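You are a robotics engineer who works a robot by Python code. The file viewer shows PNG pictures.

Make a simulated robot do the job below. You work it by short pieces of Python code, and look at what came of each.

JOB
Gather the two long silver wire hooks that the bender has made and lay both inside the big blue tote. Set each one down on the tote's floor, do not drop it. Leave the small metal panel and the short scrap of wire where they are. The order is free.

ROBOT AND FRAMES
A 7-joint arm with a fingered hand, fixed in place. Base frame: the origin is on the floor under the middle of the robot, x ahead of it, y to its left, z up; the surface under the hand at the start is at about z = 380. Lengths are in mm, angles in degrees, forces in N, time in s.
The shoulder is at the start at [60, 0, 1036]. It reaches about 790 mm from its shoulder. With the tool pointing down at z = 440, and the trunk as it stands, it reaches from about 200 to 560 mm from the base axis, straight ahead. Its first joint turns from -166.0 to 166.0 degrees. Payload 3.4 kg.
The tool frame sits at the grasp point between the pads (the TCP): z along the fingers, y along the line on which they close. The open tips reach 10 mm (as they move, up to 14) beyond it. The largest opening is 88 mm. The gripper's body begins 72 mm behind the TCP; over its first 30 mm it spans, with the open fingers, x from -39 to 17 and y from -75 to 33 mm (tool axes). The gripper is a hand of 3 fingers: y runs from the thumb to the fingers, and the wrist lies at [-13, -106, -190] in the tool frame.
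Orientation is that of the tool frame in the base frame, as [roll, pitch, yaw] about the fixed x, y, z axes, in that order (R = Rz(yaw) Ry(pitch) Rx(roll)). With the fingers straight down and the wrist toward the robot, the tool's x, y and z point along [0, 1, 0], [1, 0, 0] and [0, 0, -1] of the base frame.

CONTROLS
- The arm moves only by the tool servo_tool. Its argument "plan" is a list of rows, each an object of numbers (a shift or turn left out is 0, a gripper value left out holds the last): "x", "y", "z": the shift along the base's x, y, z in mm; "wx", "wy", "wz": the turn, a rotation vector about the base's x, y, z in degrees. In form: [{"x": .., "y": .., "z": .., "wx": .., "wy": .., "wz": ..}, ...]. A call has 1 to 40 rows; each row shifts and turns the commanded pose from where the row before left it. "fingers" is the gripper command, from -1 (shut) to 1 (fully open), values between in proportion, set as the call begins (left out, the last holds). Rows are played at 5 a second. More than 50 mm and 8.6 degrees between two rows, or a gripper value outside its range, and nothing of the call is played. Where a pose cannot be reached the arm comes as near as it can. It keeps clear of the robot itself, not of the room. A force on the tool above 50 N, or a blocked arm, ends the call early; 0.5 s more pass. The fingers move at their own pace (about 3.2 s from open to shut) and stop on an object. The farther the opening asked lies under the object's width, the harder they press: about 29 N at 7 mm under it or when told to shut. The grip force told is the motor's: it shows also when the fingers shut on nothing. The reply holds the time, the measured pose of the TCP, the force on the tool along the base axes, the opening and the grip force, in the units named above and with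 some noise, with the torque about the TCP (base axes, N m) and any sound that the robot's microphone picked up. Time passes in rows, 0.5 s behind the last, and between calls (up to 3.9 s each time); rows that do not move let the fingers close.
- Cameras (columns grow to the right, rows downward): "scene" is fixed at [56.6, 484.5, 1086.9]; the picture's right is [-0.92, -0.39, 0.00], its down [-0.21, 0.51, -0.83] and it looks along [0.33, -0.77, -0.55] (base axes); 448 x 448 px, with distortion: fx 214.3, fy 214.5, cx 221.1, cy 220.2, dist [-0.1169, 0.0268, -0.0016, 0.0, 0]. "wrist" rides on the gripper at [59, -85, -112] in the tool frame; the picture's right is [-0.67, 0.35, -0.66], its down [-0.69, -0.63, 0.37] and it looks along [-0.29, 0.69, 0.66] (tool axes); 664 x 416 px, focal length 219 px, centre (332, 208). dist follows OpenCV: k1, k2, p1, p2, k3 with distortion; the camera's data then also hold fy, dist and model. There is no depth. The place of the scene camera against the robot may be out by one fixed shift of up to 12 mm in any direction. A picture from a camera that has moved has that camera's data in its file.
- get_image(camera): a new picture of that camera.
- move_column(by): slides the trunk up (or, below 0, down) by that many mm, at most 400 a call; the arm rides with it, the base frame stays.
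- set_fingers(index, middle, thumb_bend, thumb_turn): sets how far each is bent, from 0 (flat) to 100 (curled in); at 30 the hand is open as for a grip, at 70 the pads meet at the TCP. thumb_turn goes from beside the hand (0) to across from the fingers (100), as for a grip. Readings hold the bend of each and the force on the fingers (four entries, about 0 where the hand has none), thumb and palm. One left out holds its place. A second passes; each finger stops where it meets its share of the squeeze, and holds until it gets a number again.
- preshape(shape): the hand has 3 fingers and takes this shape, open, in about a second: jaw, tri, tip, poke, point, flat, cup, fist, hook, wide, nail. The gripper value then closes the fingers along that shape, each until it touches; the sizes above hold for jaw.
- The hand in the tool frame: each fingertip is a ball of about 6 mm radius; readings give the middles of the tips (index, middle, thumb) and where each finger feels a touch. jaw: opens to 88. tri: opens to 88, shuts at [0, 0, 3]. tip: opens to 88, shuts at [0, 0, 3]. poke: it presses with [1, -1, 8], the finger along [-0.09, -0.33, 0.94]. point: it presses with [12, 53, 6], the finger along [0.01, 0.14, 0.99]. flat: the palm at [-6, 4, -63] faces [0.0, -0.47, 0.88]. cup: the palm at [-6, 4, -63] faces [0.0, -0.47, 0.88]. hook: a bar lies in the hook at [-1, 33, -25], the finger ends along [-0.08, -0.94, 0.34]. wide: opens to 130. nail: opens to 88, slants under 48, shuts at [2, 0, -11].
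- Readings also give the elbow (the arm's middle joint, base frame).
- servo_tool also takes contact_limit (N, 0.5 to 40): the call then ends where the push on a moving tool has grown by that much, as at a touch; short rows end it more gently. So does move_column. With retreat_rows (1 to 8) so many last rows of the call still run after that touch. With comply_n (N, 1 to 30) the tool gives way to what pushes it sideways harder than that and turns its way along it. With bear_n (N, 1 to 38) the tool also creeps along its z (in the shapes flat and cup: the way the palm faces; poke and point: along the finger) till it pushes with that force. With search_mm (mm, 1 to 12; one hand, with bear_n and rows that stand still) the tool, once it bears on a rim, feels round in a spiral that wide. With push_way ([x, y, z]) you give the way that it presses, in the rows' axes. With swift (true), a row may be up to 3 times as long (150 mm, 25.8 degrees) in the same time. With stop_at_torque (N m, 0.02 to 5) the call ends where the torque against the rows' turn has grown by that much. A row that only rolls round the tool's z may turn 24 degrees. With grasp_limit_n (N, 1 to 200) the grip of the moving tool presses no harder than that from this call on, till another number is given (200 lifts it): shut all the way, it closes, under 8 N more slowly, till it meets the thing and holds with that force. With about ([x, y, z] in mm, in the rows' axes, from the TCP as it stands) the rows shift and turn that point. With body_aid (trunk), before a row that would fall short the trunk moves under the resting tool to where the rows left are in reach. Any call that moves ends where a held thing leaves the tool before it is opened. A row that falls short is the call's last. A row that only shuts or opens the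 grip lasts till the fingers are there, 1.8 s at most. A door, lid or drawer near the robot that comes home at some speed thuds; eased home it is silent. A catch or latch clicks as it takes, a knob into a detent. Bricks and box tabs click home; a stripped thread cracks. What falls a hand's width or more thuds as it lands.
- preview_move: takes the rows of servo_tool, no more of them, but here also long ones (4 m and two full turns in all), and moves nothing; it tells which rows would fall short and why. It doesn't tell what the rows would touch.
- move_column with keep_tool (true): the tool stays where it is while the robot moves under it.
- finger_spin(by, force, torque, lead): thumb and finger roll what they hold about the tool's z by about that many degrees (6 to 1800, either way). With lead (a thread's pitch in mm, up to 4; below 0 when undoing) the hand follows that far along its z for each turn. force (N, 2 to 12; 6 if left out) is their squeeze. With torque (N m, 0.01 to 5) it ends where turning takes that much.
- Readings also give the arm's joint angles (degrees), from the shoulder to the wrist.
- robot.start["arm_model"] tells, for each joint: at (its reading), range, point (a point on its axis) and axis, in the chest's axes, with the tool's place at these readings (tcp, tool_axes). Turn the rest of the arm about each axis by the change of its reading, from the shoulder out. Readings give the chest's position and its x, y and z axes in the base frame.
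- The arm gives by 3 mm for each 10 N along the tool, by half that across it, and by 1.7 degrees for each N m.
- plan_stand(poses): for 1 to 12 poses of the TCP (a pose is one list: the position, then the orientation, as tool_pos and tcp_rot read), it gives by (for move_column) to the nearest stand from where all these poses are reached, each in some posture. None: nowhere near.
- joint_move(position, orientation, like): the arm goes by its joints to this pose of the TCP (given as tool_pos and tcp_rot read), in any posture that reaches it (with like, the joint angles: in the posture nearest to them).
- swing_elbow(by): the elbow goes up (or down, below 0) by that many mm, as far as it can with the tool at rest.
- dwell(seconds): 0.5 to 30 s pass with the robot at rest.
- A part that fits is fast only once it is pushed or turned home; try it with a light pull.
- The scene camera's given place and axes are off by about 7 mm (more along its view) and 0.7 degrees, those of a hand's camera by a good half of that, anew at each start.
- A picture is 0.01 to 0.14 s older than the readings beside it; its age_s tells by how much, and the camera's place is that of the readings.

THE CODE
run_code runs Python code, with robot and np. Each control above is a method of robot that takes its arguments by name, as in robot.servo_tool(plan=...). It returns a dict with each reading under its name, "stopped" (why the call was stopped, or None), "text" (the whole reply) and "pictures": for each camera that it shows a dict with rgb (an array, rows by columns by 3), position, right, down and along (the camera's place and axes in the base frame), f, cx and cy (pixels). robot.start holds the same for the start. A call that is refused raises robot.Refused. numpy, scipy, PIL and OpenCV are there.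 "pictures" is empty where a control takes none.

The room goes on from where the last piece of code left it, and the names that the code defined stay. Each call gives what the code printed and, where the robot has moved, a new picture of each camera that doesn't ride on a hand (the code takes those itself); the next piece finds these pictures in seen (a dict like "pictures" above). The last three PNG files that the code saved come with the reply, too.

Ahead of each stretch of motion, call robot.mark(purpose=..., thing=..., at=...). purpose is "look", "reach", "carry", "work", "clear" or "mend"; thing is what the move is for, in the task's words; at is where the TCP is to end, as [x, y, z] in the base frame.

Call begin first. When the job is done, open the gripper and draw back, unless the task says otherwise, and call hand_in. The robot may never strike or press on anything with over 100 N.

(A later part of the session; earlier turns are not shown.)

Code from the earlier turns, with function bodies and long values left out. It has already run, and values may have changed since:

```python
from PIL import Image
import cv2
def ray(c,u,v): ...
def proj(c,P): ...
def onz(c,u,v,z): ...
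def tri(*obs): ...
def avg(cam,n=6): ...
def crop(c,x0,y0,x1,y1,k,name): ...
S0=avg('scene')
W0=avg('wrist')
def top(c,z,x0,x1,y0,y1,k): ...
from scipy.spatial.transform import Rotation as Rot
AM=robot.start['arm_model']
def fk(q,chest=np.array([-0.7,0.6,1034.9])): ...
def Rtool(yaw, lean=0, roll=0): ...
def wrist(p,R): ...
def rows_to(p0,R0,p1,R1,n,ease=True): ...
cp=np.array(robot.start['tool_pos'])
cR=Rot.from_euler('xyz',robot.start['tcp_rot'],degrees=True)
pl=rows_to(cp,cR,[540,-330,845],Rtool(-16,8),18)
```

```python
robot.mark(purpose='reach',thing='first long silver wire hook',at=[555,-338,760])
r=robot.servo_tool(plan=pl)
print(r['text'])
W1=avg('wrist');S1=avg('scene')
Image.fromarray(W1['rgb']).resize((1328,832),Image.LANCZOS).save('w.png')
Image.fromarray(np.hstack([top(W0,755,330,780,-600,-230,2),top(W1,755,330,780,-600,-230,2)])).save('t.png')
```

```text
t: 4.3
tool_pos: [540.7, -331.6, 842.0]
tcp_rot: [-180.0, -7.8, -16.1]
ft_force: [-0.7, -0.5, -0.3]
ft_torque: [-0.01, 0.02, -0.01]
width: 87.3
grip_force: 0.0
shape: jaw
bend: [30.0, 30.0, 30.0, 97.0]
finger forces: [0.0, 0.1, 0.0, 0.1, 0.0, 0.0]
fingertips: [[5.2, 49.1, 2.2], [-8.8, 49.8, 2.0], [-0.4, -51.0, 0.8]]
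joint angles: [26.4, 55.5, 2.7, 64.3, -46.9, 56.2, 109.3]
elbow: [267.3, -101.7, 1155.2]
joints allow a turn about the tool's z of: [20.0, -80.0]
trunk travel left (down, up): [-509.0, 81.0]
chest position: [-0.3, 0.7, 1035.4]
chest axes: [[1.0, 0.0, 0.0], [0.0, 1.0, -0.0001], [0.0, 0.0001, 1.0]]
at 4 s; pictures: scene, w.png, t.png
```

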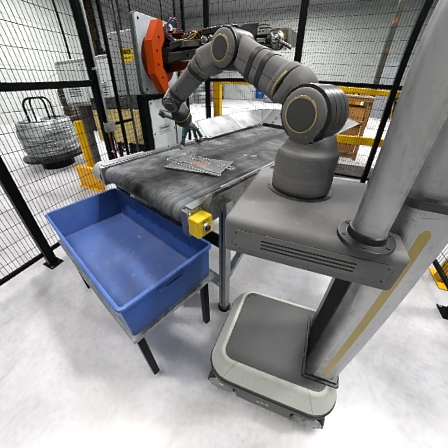

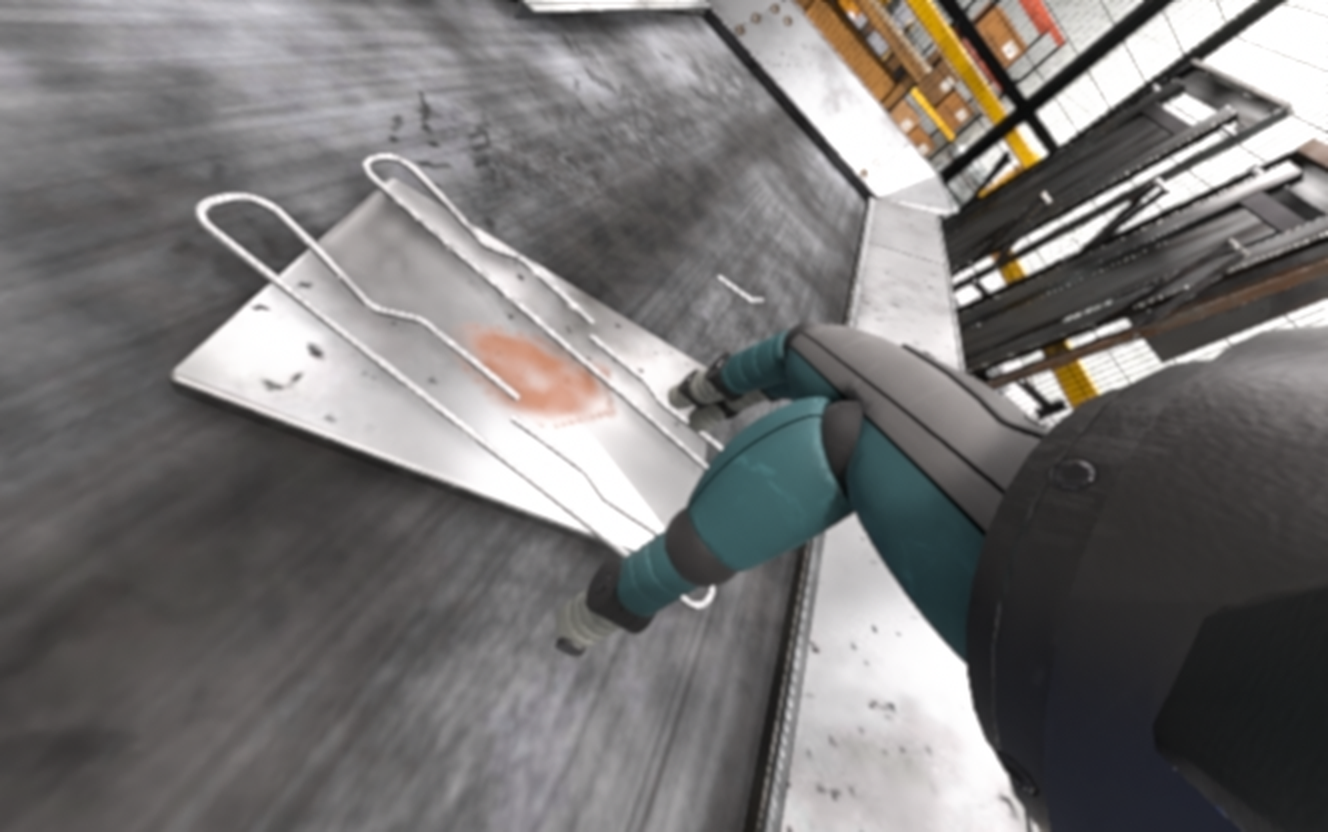

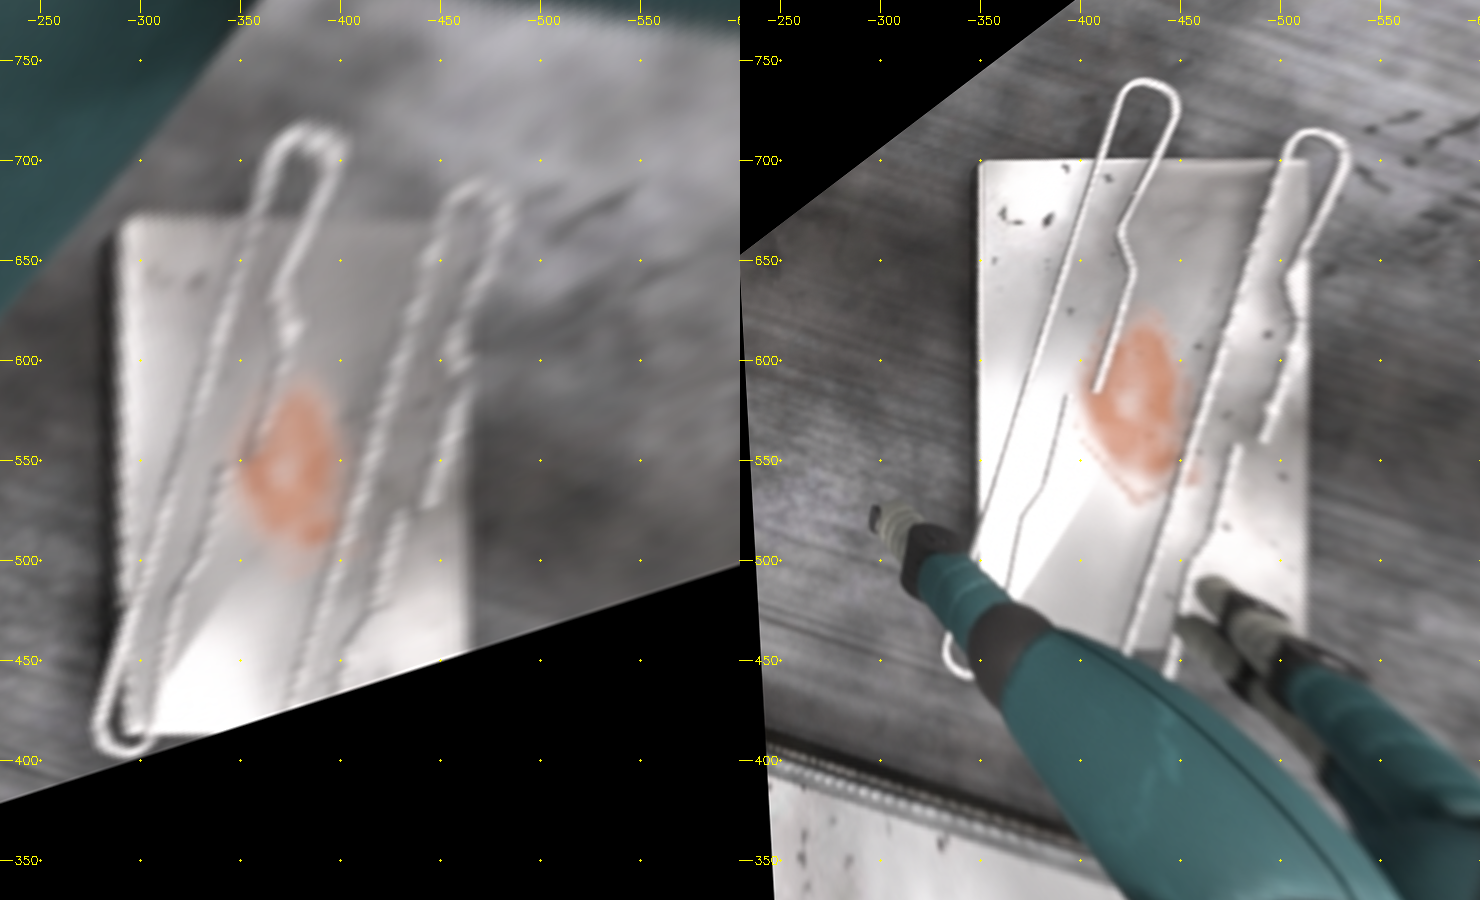

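```python
print({k:v for k,v in W1.items() if k!='rgb'})
crop(S1,155,110,265,190,12,'s2.png')
crop(W1,75,65,240,215,7,'w2.png')
crop(W1,220,120,390,320,6,'w3.png')
print('panel c1',tri((W1,86.5,187.5),(W0,404,277.5)),tri((W1,86.5,187.5),(S0,163.6,166)))
print('h1 endA',tri((W1,258.7,199.5),(W0,413,339.5)))
print('h1 endB',tri((W1,256.5,209.5),(W0,410,337)))
print('h2 endA',tri((W1,296,161.5),(W0,435,371)))
print('h2 endB',tri((W1,296,167),(W0,431.3,368)))
print('orange',tri((W1,268,188),(W0,418,348)),tri((W1,268,188),(S0,198.5,163.3)))
```

```text
{'position': array([ 604.2, -262.5,  961.7]), 'right': array([-0.8202, -0.1276,  0.5577]), 'down': array([-0.4307,  0.7792, -0.4553]), 'along': array([-0.3764, -0.6137, -0.6941]), 'f': 219.3, 'cx': 332.0, 'cy': 208.0, 'age_s': 0.093}
panel c1 (array([ 730.6, -373.4,  694.7]), [5.4, 5.4]) (array([ 716.5, -356.6,  730.7]), [8.1, 8.1])
h1 endA (array([ 582.8, -435.3,  705.2]), [6.2, 6.2])
h1 endB (array([ 580.6, -418.3,  707.3]), [6.1, 6.1])
h2 endA (array([ 552.9, -529.5,  713. ]), [5.0, 5.0])
h2 endB (array([ 551.6, -514.1,  713.9]), [7.4, 7.4])
orange (array([ 576.4, -463.2,  702.4]), [5.1, 5.1]) (array([ 575.9, -445.1,  733.3]), [1.3, 1.3])
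at 4 s; pictures: s2.png, w2.png, w3.png
```

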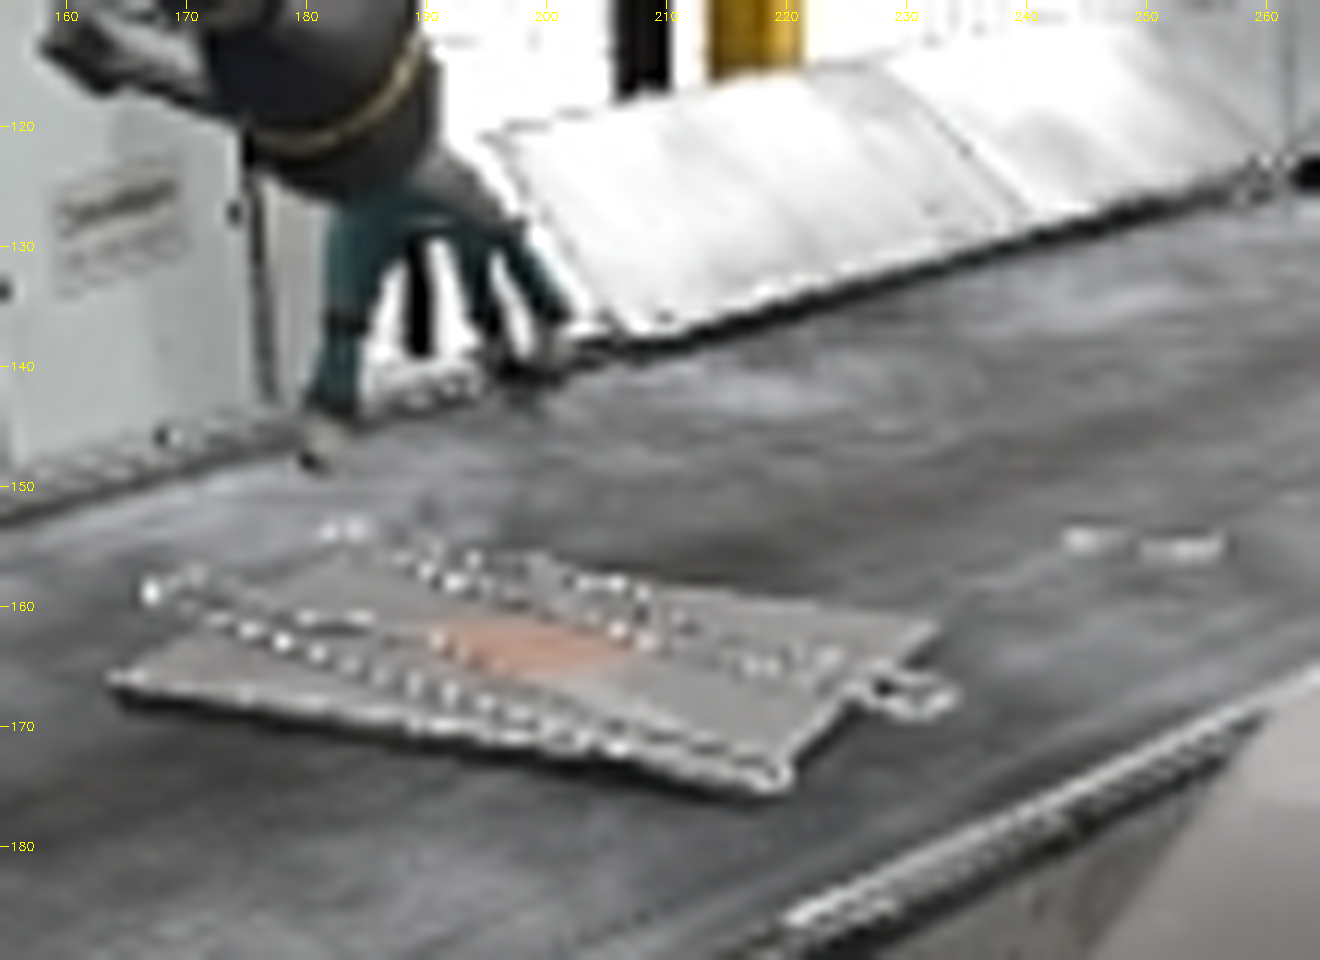

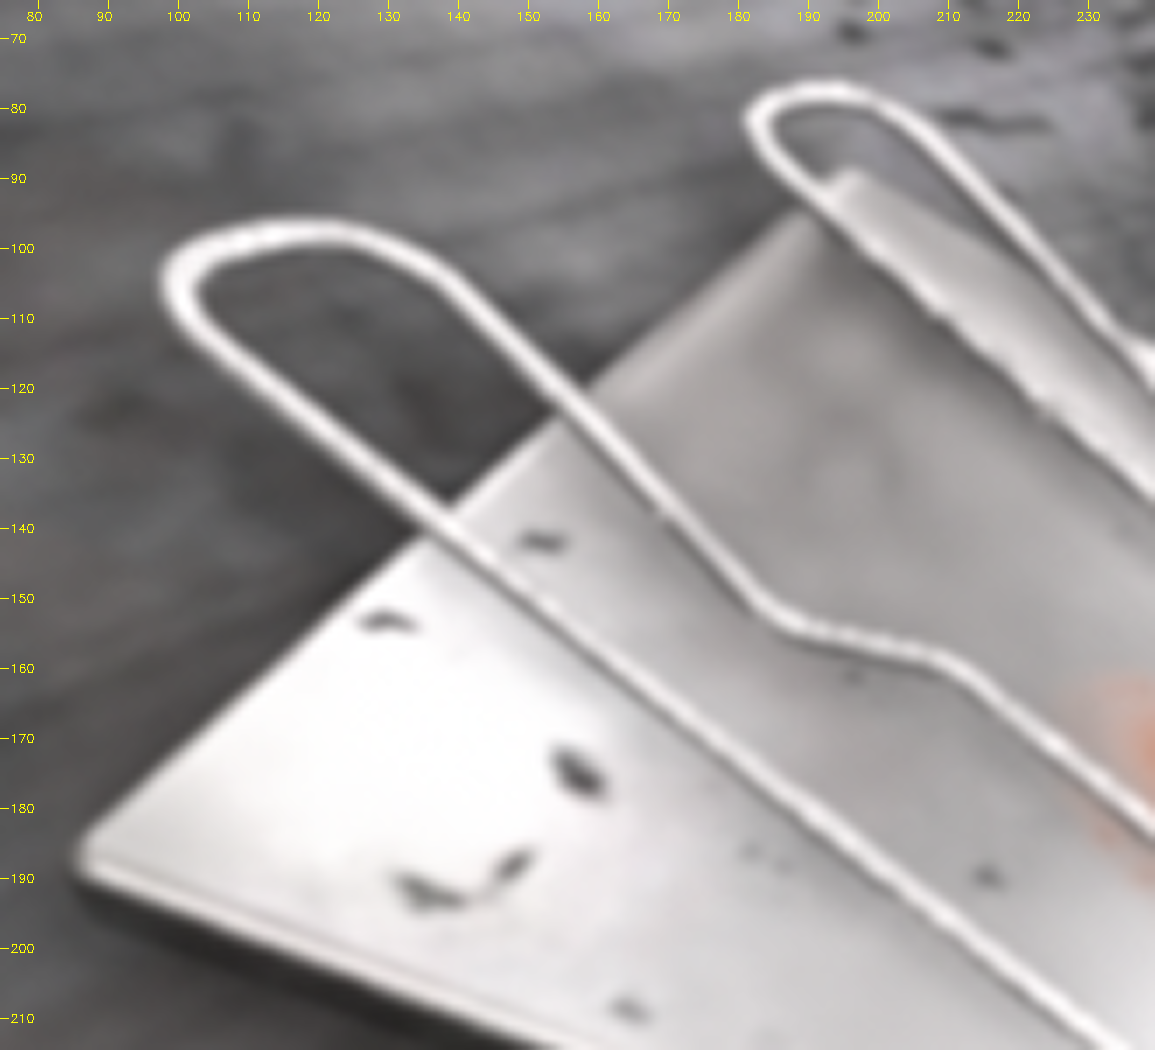

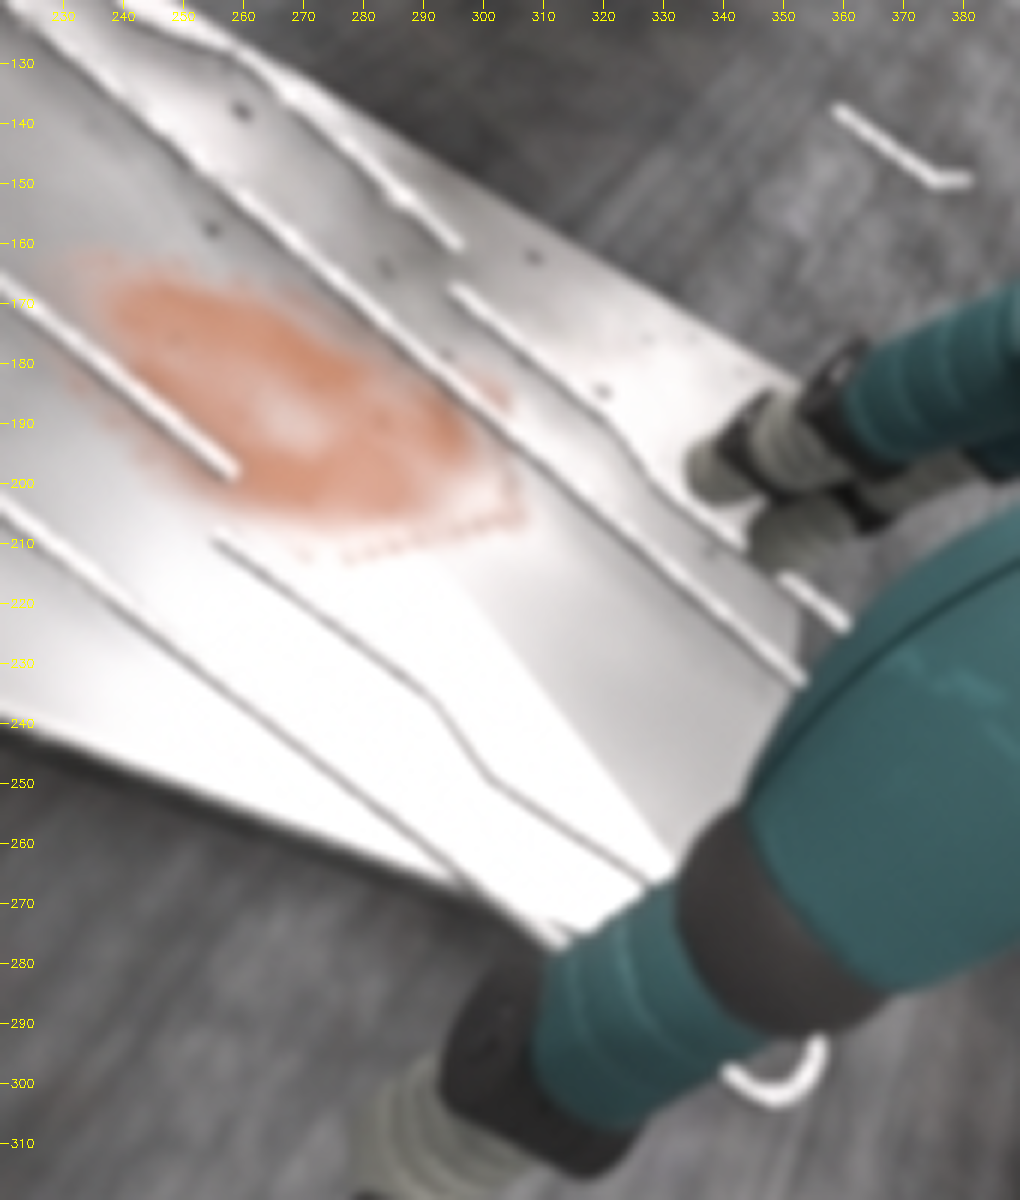

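```python
from scipy.optimize import least_squares
def pose(r): return np.array(r['tool_pos'],float),Rot.from_euler('xyz',r['tcp_rot'],degrees=True)
r1=r
for rr,c in ((robot.start,W0),(r1,W1)):
    p,R=pose(rr)
    print(R.inv().apply(c['position']-p).round(1),R.inv().apply([c['right'],c['down'],c['along']]).round(3).tolist())
    print(proj(c,p+R.apply(rr['fingertips'])).round(1).tolist(), proj(S0,p+R.apply(rr['fingertips'])).round(1).tolist())
def overlay(c,x0,y0,x1,y1,k,pts,rad=None):
    im=cv2.resize(c['rgb'][y0:y1,x0:x1],None,fx=k,fy=k,interpolation=cv2.INTER_CUBIC)
    for P in pts:
        u,v=proj(c,P); d=(np.array(P)-c['position'])@c['along']
        cv2.circle(im,(int((u-x0+.5)*k),int((v-y0+.5)*k)),int(k*c['f']*rad/d) if rad else 3,(255,0,0),1)
    return im
p,R=pose(r1)
Image.fromarray(overlay(W1,260,160,400,340,6,p+R.apply(r1['fingertips']),6)).save('a.png')
p0,R0=pose(robot.start)
Image.fromarray(np.hstack([overlay(S0,125,100,185,160,12,p0+R0.apply(r1['fingertips']),6),overlay(S1,160,100,220,160,12,p+R.apply(r1['fingertips']),6)])).save('b.png')
crop(W0,385,270,470,380,11,'c.png')
```

```text
[  58.2  -85.1 -110.6] [[-0.669, 0.348, -0.656], [-0.686, -0.63, 0.365], [-0.286, 0.694, 0.66]]
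[[341.8, 199.6], [353.0, 210.4], [289.6, 322.2]] [[139.8, 145.0], [143.2, 143.6], [173.2, 147.0]]
[  57.7  -84.  -112.9] [[-0.67, 0.35, -0.655], [-0.686, -0.629, 0.366], [-0.284, 0.694, 0.662]]
[[339.7, 201.2], [350.9, 212.0], [286.2, 324.0]] [[198.8, 146.0], [201.1, 146.8], [183.1, 150.9]]
at 4 s; pictures: a.png, b.png, c.png
```

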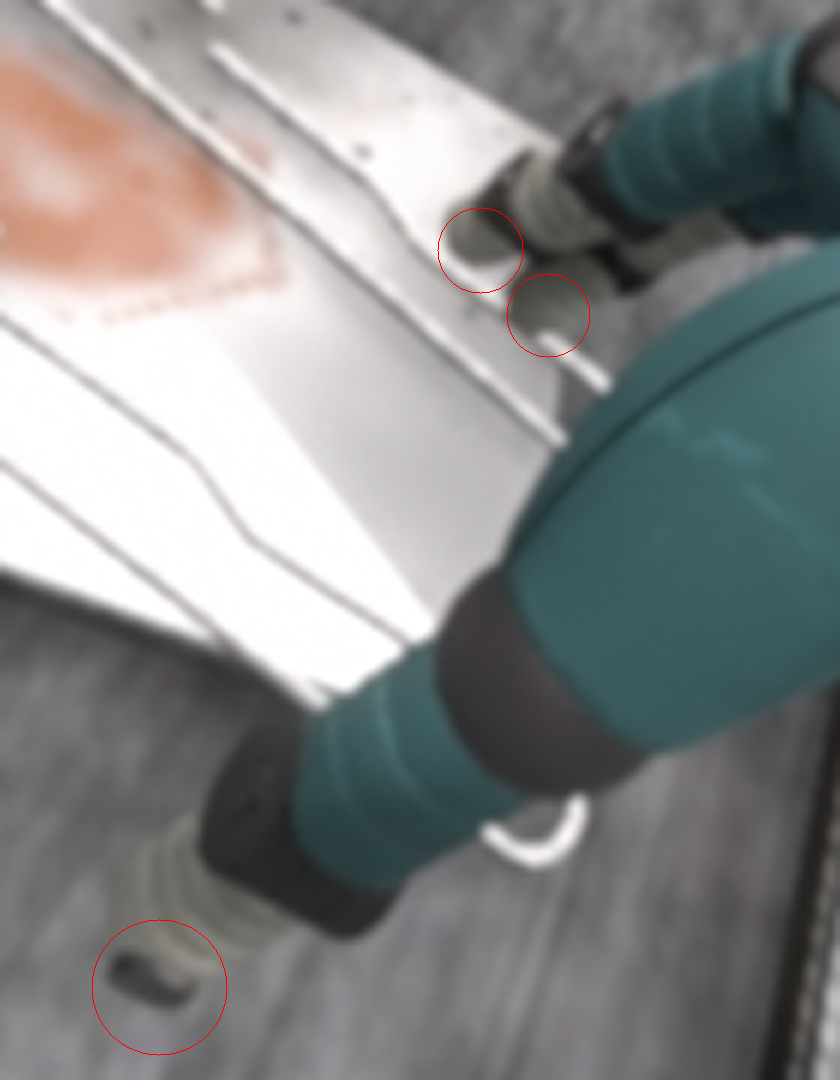

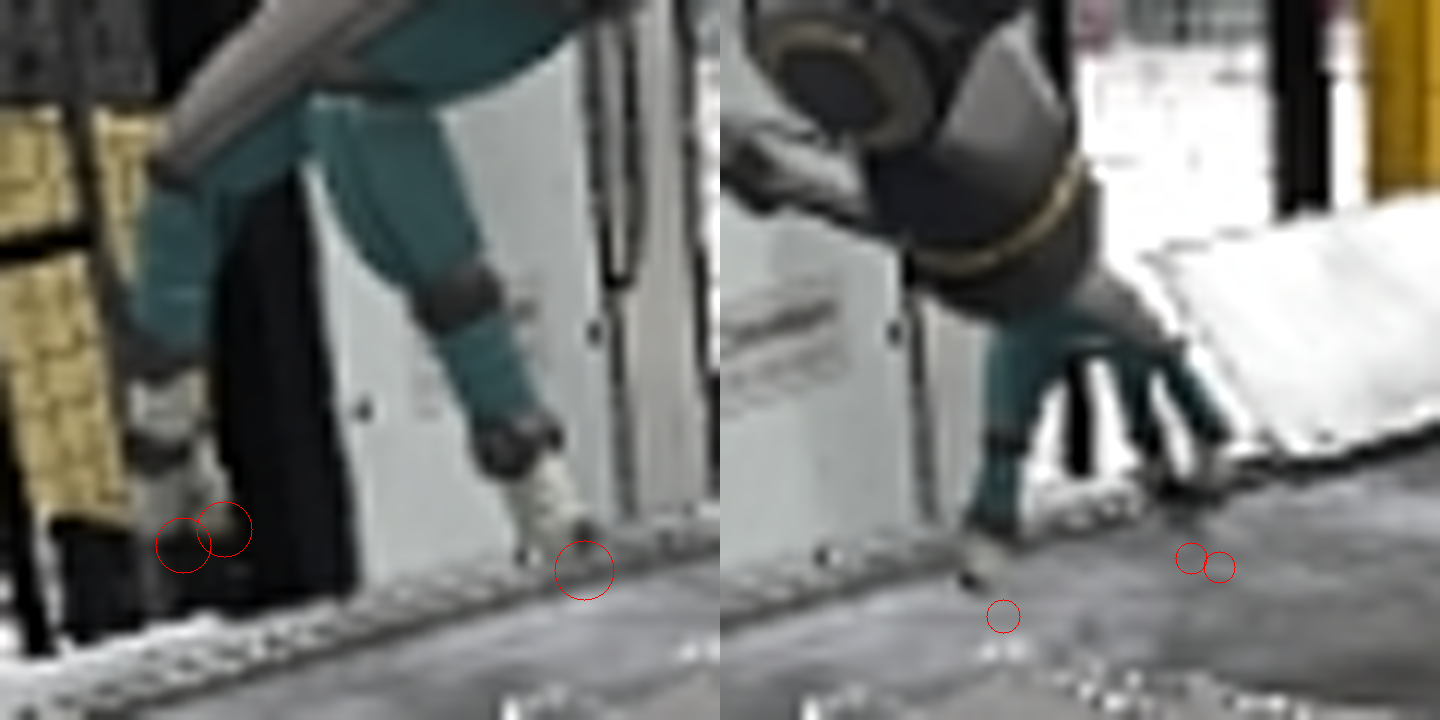

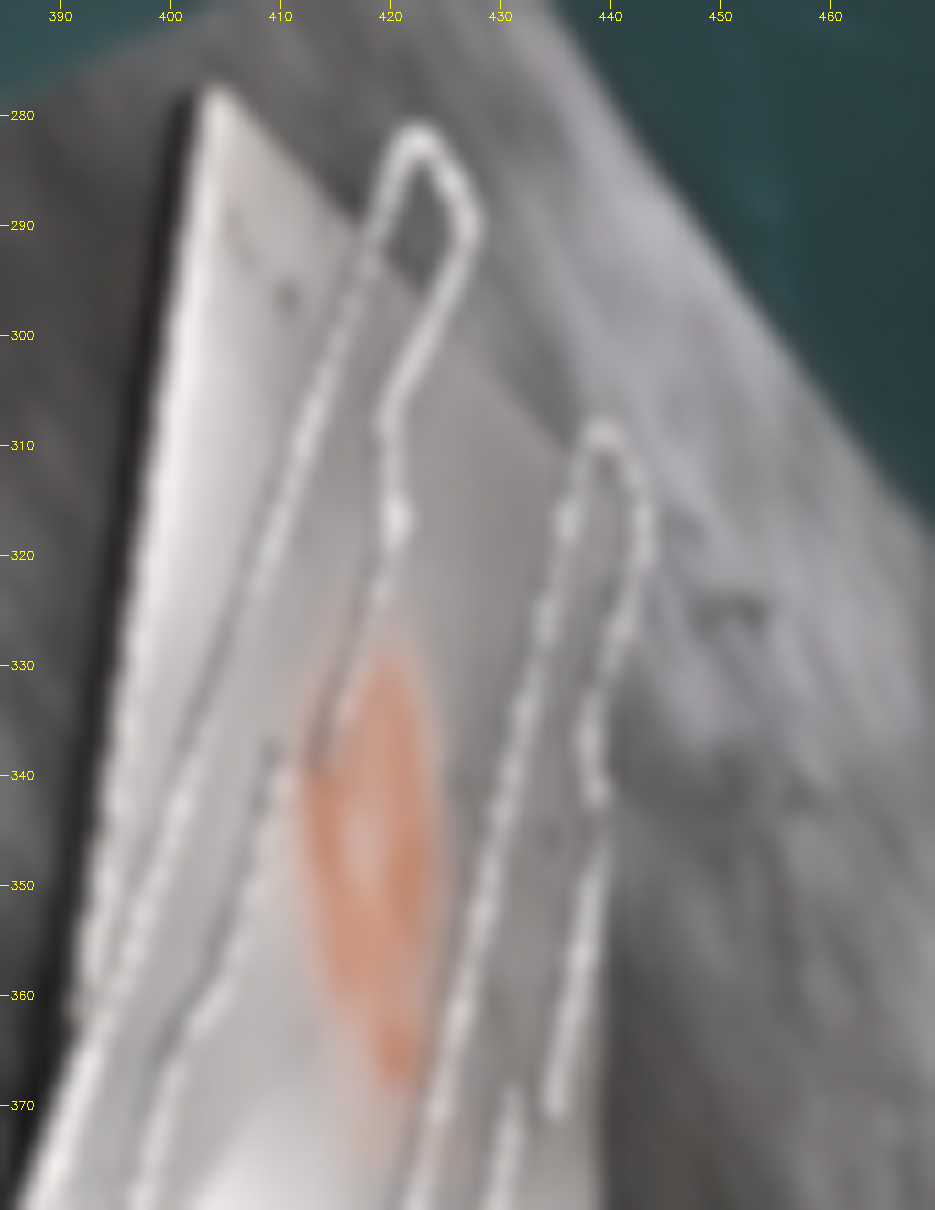

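```python
W1b=avg('wrist',8);S1b=avg('scene',4)
print({k:v for k,v in W1b.items() if k!='rgb'})
g=lambda c:cv2.cvtColor(c['rgb'],cv2.COLOR_RGB2GRAY).astype(np.float32)
print(cv2.phaseCorrelate(g(W1)[60:280,70:320],g(W1b)[60:280,70:320]))
def corr(c,x):
    # x: shift (right,down,along) mm, rotvec (cam axes) deg
    A=np.array([c['right'],c['down'],c['along']]).T
    U,_,Vt=np.linalg.svd(A);A=U@Vt
    d=dict(c);d['position']=c['position']+A@x[:3]
    B=A@Rot.from_rotvec(np.radians(x[3:6])).as_matrix()
    d['right'],d['down'],d['along']=B.T
    return d
cams={'S':S0,'W0':W0,'W1':W1}
obs={
'c1':{'S':(163.6,166),'W0':(404,277.5),'W1':(85.5,187.3)},
'c2':{'S':(217.5,175),'W0':(386.5,405.5)},
'c3':{'S':(183,155.7),'W1':(196.5,88.5)},
'spot':{'W0':(410.8,296.5),'W1':(157.3,175.3)},
'spot2':{'W0':(434.7,345.7),'W1':(259.7,138)},
'or':{'S':(198.3,163.3),'W0':(417.5,347),'W1':(268,190)},
'A1':{'W0':(413.2,339),'W1':(258.7,198.5)},
'B1':{'W0':(410,337.7),'W1':(255.5,209)},
'A2':{'W0':(435,370.5),'W1':(296.2,160.5)},
'B2':{'W0':(431.2,368.5),'W1':(295.3,167.7)},
'k1':{'W0':(419.5,307),'W1':(186,153)},
'k2':{'W0':(420.7,318),'W1':(210.5,159)},
'k3':{'W0':(405,359),'W1':(291,235.5)},
'k4':{'W0':(400,366),'W1':(301.5,249.3)},
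'sc1':{'S':(243,154.3),'W1':(358.7,137.5)},
'sc2':{'S':(256.5,154.7),'W1':(381,149.5)},
'm1':{'S':(132.7,274.3),'W0':(231,233.3)},'m2':{'S':(106.5,262.7),'W0':(261.5,202)},'m3':{'S':(138.7,236.2),'W0':(303.3,242.5)},
'm4':{'S':(90.7,252.8),'W0':(282.3,185)},'m5':{'S':(95.7,247.7),'W0':(290.3,191.2)},'m6':{'S':(133,251.6),'W0':(275.3,234.3)},
'shelf':{'S':(133.7,342),'W0':(88,229)},
'rimfl':{'S':(45.5,214.3),'W0':(333.5,134.8)},
'rimnl':{'S':(119,306.3),'W0':(97,203.5)},
'chute':{'S':(262,123.5),'W1':(434.5,98.5)},
}
tips=np.array(r1['fingertips'])
known=[('S',p0+R0.apply(tips[2]),(172.3,144.3),1.2),('S',p0+R0.apply(tips[0]),(139,142.5),1.5),('S',p+R.apply(tips[2]),(181.3,147),1.2),('S',p+R.apply(tips[0]),(197,141.5),1.5),
       ('W1',p+R.apply(tips[0]),(340,197.8),2),('W1',p+R.apply(tips[1]),(351,209),2),('W1',p+R.apply(tips[2]),(287,319),3)]
names=list(obs)
planes={'pan':['c1','c2','c3','spot','spot2','or'],'fl':['m1','m2','m3','m4','m5','m6']}
def BA(usetips=True):
    names=list(obs)
    X0=[tri(*[(cams[k],*v) for k,v in obs[n].items()])[0] for n in names]
    def res(x):
        cs={k:corr(c,x[:6] if k=='S' else x[6:12]) for k,c in cams.items()}
        P=dict(zip(names,x[12:].reshape(-1,3)));o=[]
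        for n in names:
            for k,v in obs[n].items(): o+=list((proj(cs[k],P[n])-v)/0.6)
        if usetips:
            for k,Q,v,s in known:o+=list((proj(cs[k],Q)-v)/s)
        for pn,l in planes.items():
            z=np.array([P[n][2] for n in l]);o+=list((z-z.mean())/1.5)
        o+=list(x[:3]/[7,7,10])+list(x[3:6]/0.7)+list(x[6:9]/3)+list(x[9:12]/0.4)
        return np.array(o)
    s=least_squares(res,np.r_[np.zeros(12),np.ravel(X0)],loss='soft_l1')
    sd=np.sqrt(np.diag(np.linalg.inv(s.jac.T@s.jac)))
    print('cost',s.cost,s.x[:12].round(2),sd[:12].round(2))
    P=dict(zip(names,s.x[12:].reshape(-1,3)))
    cs={k:corr(c,s.x[:6] if k=='S' else s.x[6:12]) for k,c in cams.items()}
    for i,n in enumerate(names):print(n,P[n].round(1),sd[12+3*i:15+3*i].round(1),{k:(proj(cs[k],P[n])-v).round(1).tolist() for k,v in obs[n].items()})
    print([(proj(cs[k],Q)-v).round(1).tolist() for k,Q,v,_ in known])
    return s.x[:6],s.x[6:12],P,cs
xs,xw,P,cs=BA()
```

```text
{'position': array([ 604.2, -262.5,  961.7]), 'right': array([-0.8202, -0.1276,  0.5577]), 'down': array([-0.4307,  0.7792, -0.4553]), 'along': array([-0.3764, -0.6137, -0.6941]), 'f': 219.3, 'cx': 332.0, 'cy': 208.0, 'age_s': 0.093}
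((0.0002239778696804251, 0.4721954366294625), 0.9957579781087239)
cost 19.36630960720936 [ 1.17 -0.72 -2.81 -1.04  0.59  0.25 -1.27  0.31 -2.95 -0.57  0.37 -0.11] [4.62 4.76 7.82 0.3  0.27 0.31 1.25 1.28 2.19 0.2  0.26 0.25]
c1 [ 720.6 -368.1  706.2] [2.6 2.4 3.8] {'S': [0.2, 0.2], 'W0': [0.4, 0.3], 'W1': [-0.1, 0.1]}
c2 [ 419.4 -366.1  706.4] [1.6 4.3 3.9] {'S': [0.5, -0.2], 'W0': [-0.1, -0.1]}
c3 [ 719.4 -567.4  706.3] [3.1 5.  3.9] {'S': [1.0, -0.8], 'W1': [-0.1, 0.1]}
spot [ 684.6 -408.9  706.3] [2.3 2.8 3.8] {'W0': [0.1, 0.2], 'W1': [-0.1, 0.0]}
spot2 [ 613.4 -543.5  706.5] [2.2 4.1 3.8] {'W0': [0.2, 0.3], 'W1': [-0.2, 0.1]}
or [ 571.1 -458.2  706.7] [1.6 2.8 3.6] {'S': [-0.4, 0.7], 'W0': [-0.1, 0.0], 'W1': [0.1, -0.1]}
A1 [ 578.8 -436.1  708.6] [1.7 3.6 4.8] {'W0': [0.5, 0.7], 'W1': [-0.4, 0.2]}
B1 [ 576.7 -420.3  707.7] [1.5 2.7 3.8] {'W0': [-0.1, -0.2], 'W1': [0.1, -0.1]}
A2 [ 548.7 -532.9  714.2] [1.9 3.9 3.8] {'W0': [0.1, 0.0], 'W1': [-0.1, 0.0]}
B2 [ 546.4 -517.3  713.3] [1.9 3.9 4. ] {'W0': [0.4, 0.2], 'W1': [-0.3, 0.2]}
k1 [ 676.6 -451.1  709.2] [2.6 4.3 5.3] {'W0': [0.1, 0.2], 'W1': [-0.1, 0.0]}
k2 [ 651.8 -461.2  707.6] [2.3 4.6 5.4] {'W0': [-0.3, -0.6], 'W1': [0.2, -0.1]}
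k3 [ 521.  -403.9  710.1] [1.6 2.3 3.7] {'W0': [-0.4, -0.5], 'W1': [0.4, -0.2]}
k4 [ 500.8 -392.   707.7] [1.5 1.9 3.2] {'W0': [-0.3, -0.3], 'W1': [0.3, -0.1]}
sc1 [ 415.  -741.2  697.2] [3.9 7.6 5. ] {'S': [0.1, -0.2], 'W1': [-0.1, 0.1]}
sc2 [ 337.6 -759.5  697.1] [4.5 7.2 4.7] {'S': [-0.1, 0.2], 'W1': [0.1, -0.0]}
m1 [643.2  62.2 379.7] [ 6.4  2.8 12. ] {'S': [0.1, 0.0], 'W0': [0.0, -0.1]}
m2 [806.   58.4 379.7] [ 9.2  3.4 12.1] {'S': [0.2, 0.0], 'W0': [0.0, -0.2]}
m3 [ 796.7 -162.6  379.6] [ 8.8  6.  12.1] {'S': [0.0, -0.1], 'W0': [-0.0, -0.0]}
m4 [934.3  42.7 379.7] [11.5  4.  12.1] {'S': [0.0, 0.1], 'W0': [0.1, 0.0]}
m5 [941.4   2.8 379.6] [11.6  4.4 12.1] {'S': [0.2, -0.0], 'W0': [0.0, -0.2]}
m6 [742.5 -53.6 379.7] [ 7.9  4.3 12.1] {'S': [-0.1, -0.0], 'W0': [-0.0, 0.1]}
shelf [449.7 294.3 367.9] [ 4.4  3.7 11.8] {'S': [-0.2, -0.0], 'W0': [-0.0, 0.1]}
rimfl [1219.9   35.4  536.2] [26.6  7.1 16.1] {'S': [-0.7, -0.5], 'W0': [-0.3, 0.8]}
rimnl [458.1 274.9 545.5] [3.8 3.3 8.2] {'S': [0.9, 0.1], 'W0': [0.0, -0.4]}
chute [ 327.4 -792.5  858.4] [4.7 7.4 3.5] {'S': [-0.1, 2.4], 'W1': [0.2, -0.1]}
[[-2.1, -0.7], [-2.3, -0.9], [-1.0, 0.2], [-1.0, 0.7], [-0.4, 1.0], [-0.4, 0.5], [1.2, -1.1]]
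at 4 s; pictures: none, as the robot has not moved
```

```python
obs.pop('chute')
xs,xw,P,cs=BA()
Image.fromarray(np.hstack([top(cs['W0'],709,340,800,-620,-320,2.4),top(cs['W1'],709,340,800,-620,-320,2.4)])).save('t.png')
Image.fromarray(top(cs['W1'],709,460,700,-570,-350,5)).save('t2.png')
Image.fromarray(np.hstack([top(cs['S'],700,150,1200,-800,350,.7),top(cs['S'],545,150,1200,-500,450,.7)])).save('t3.png')
```

```text
cost 15.824978249230092 [ 0.87 -0.1  -4.65 -1.    0.64  0.11 -1.08  0.29 -2.5  -0.61  0.32 -0.15] [4.57 4.73 8.17 0.29 0.27 0.31 1.22 1.25 2.12 0.2  0.26 0.25]
c1 [ 720.3 -367.9  706. ] [2.6 2.4 3.8] {'S': [0.2, 0.2], 'W0': [0.4, 0.3], 'W1': [-0.1, 0.1]}
c2 [ 419.4 -366.3  706.3] [1.6 4.3 3.9] {'S': [0.4, -0.2], 'W0': [-0.1, -0.1]}
c3 [ 719.1 -566.8  706.1] [3.1 5.  3.9] {'S': [1.0, -0.7], 'W1': [-0.1, 0.1]}
spot [ 684.3 -408.8  706.1] [2.2 2.8 3.8] {'W0': [0.2, 0.2], 'W1': [-0.1, 0.0]}
spot2 [ 613.3 -543.1  706.3] [2.1 4.1 3.8] {'W0': [0.2, 0.2], 'W1': [-0.2, 0.1]}
or [ 571.  -457.9  706.6] [1.6 2.8 3.6] {'S': [-0.4, 0.8], 'W0': [-0.1, 0.0], 'W1': [0.1, -0.1]}
A1 [ 578.7 -435.9  708.4] [1.7 3.6 4.8] {'W0': [0.5, 0.7], 'W1': [-0.4, 0.2]}
B1 [ 576.5 -420.1  707.5] [1.5 2.7 3.8] {'W0': [-0.1, -0.2], 'W1': [0.1, -0.1]}
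A2 [ 548.6 -532.5  714. ] [1.9 3.9 3.8] {'W0': [0.0, 0.0], 'W1': [-0.0, 0.0]}
B2 [ 546.3 -517.   713.1] [1.9 3.9 4. ] {'W0': [0.4, 0.2], 'W1': [-0.3, 0.2]}
k1 [ 676.4 -451.   708.8] [2.6 4.3 5.3] {'W0': [0.1, 0.3], 'W1': [-0.1, 0.0]}
k2 [ 651.6 -461.1  707.3] [2.2 4.5 5.4] {'W0': [-0.2, -0.6], 'W1': [0.2, -0.1]}
k3 [ 520.9 -403.8  710. ] [1.6 2.3 3.7] {'W0': [-0.4, -0.5], 'W1': [0.4, -0.2]}
k4 [ 500.7 -391.9  707.6] [1.4 1.9 3.2] {'W0': [-0.3, -0.3], 'W1': [0.3, -0.1]}
sc1 [ 415.3 -740.5  697. ] [3.8 7.5 4.9] {'S': [-0.0, 0.0], 'W1': [0.0, -0.0]}
sc2 [ 337.7 -759.3  696.7] [4.6 7.5 5. ] {'S': [-0.2, 0.5], 'W1': [0.1, -0.1]}
m1 [643.6  61.8 376.9] [ 6.5  2.8 12.4] {'S': [0.1, 0.0], 'W0': [0.0, -0.1]}
m2 [806.8  58.1 376.9] [ 9.5  3.4 12.4] {'S': [0.2, 0.0], 'W0': [0.0, -0.2]}
m3 [ 797.6 -163.6  376.9] [ 9.   6.1 12.5] {'S': [0.0, -0.0], 'W0': [-0.0, -0.0]}
m4 [935.3  42.5 377. ] [11.8  4.  12.5] {'S': [0.0, 0.1], 'W0': [0.1, 0.0]}
m5 [942.3   2.4 376.9] [11.9  4.4 12.5] {'S': [0.2, -0.0], 'W0': [-0.0, -0.2]}
m6 [743.2 -54.3 376.9] [ 8.1  4.4 12.4] {'S': [-0.1, 0.0], 'W0': [0.0, 0.1]}
shelf [449.4 294.5 365.2] [ 4.4  3.8 12.2] {'S': [-0.2, -0.0], 'W0': [-0.0, 0.2]}
rimfl [1223.5   35.1  532.5] [27.1  7.1 16.4] {'S': [-0.6, -0.5], 'W0': [-0.3, 0.8]}
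rimnl [458.2 275.3 543.2] [3.9 3.3 8.5] {'S': [0.9, 0.1], 'W0': [0.0, -0.4]}
[[-1.8, -0.7], [-2.0, -1.0], [-0.9, 0.2], [-0.9, 0.8], [-0.4, 0.9], [-0.4, 0.3], [0.8, -0.9]]
at 4 s; pictures: t.png, t2.png, t3.png
```

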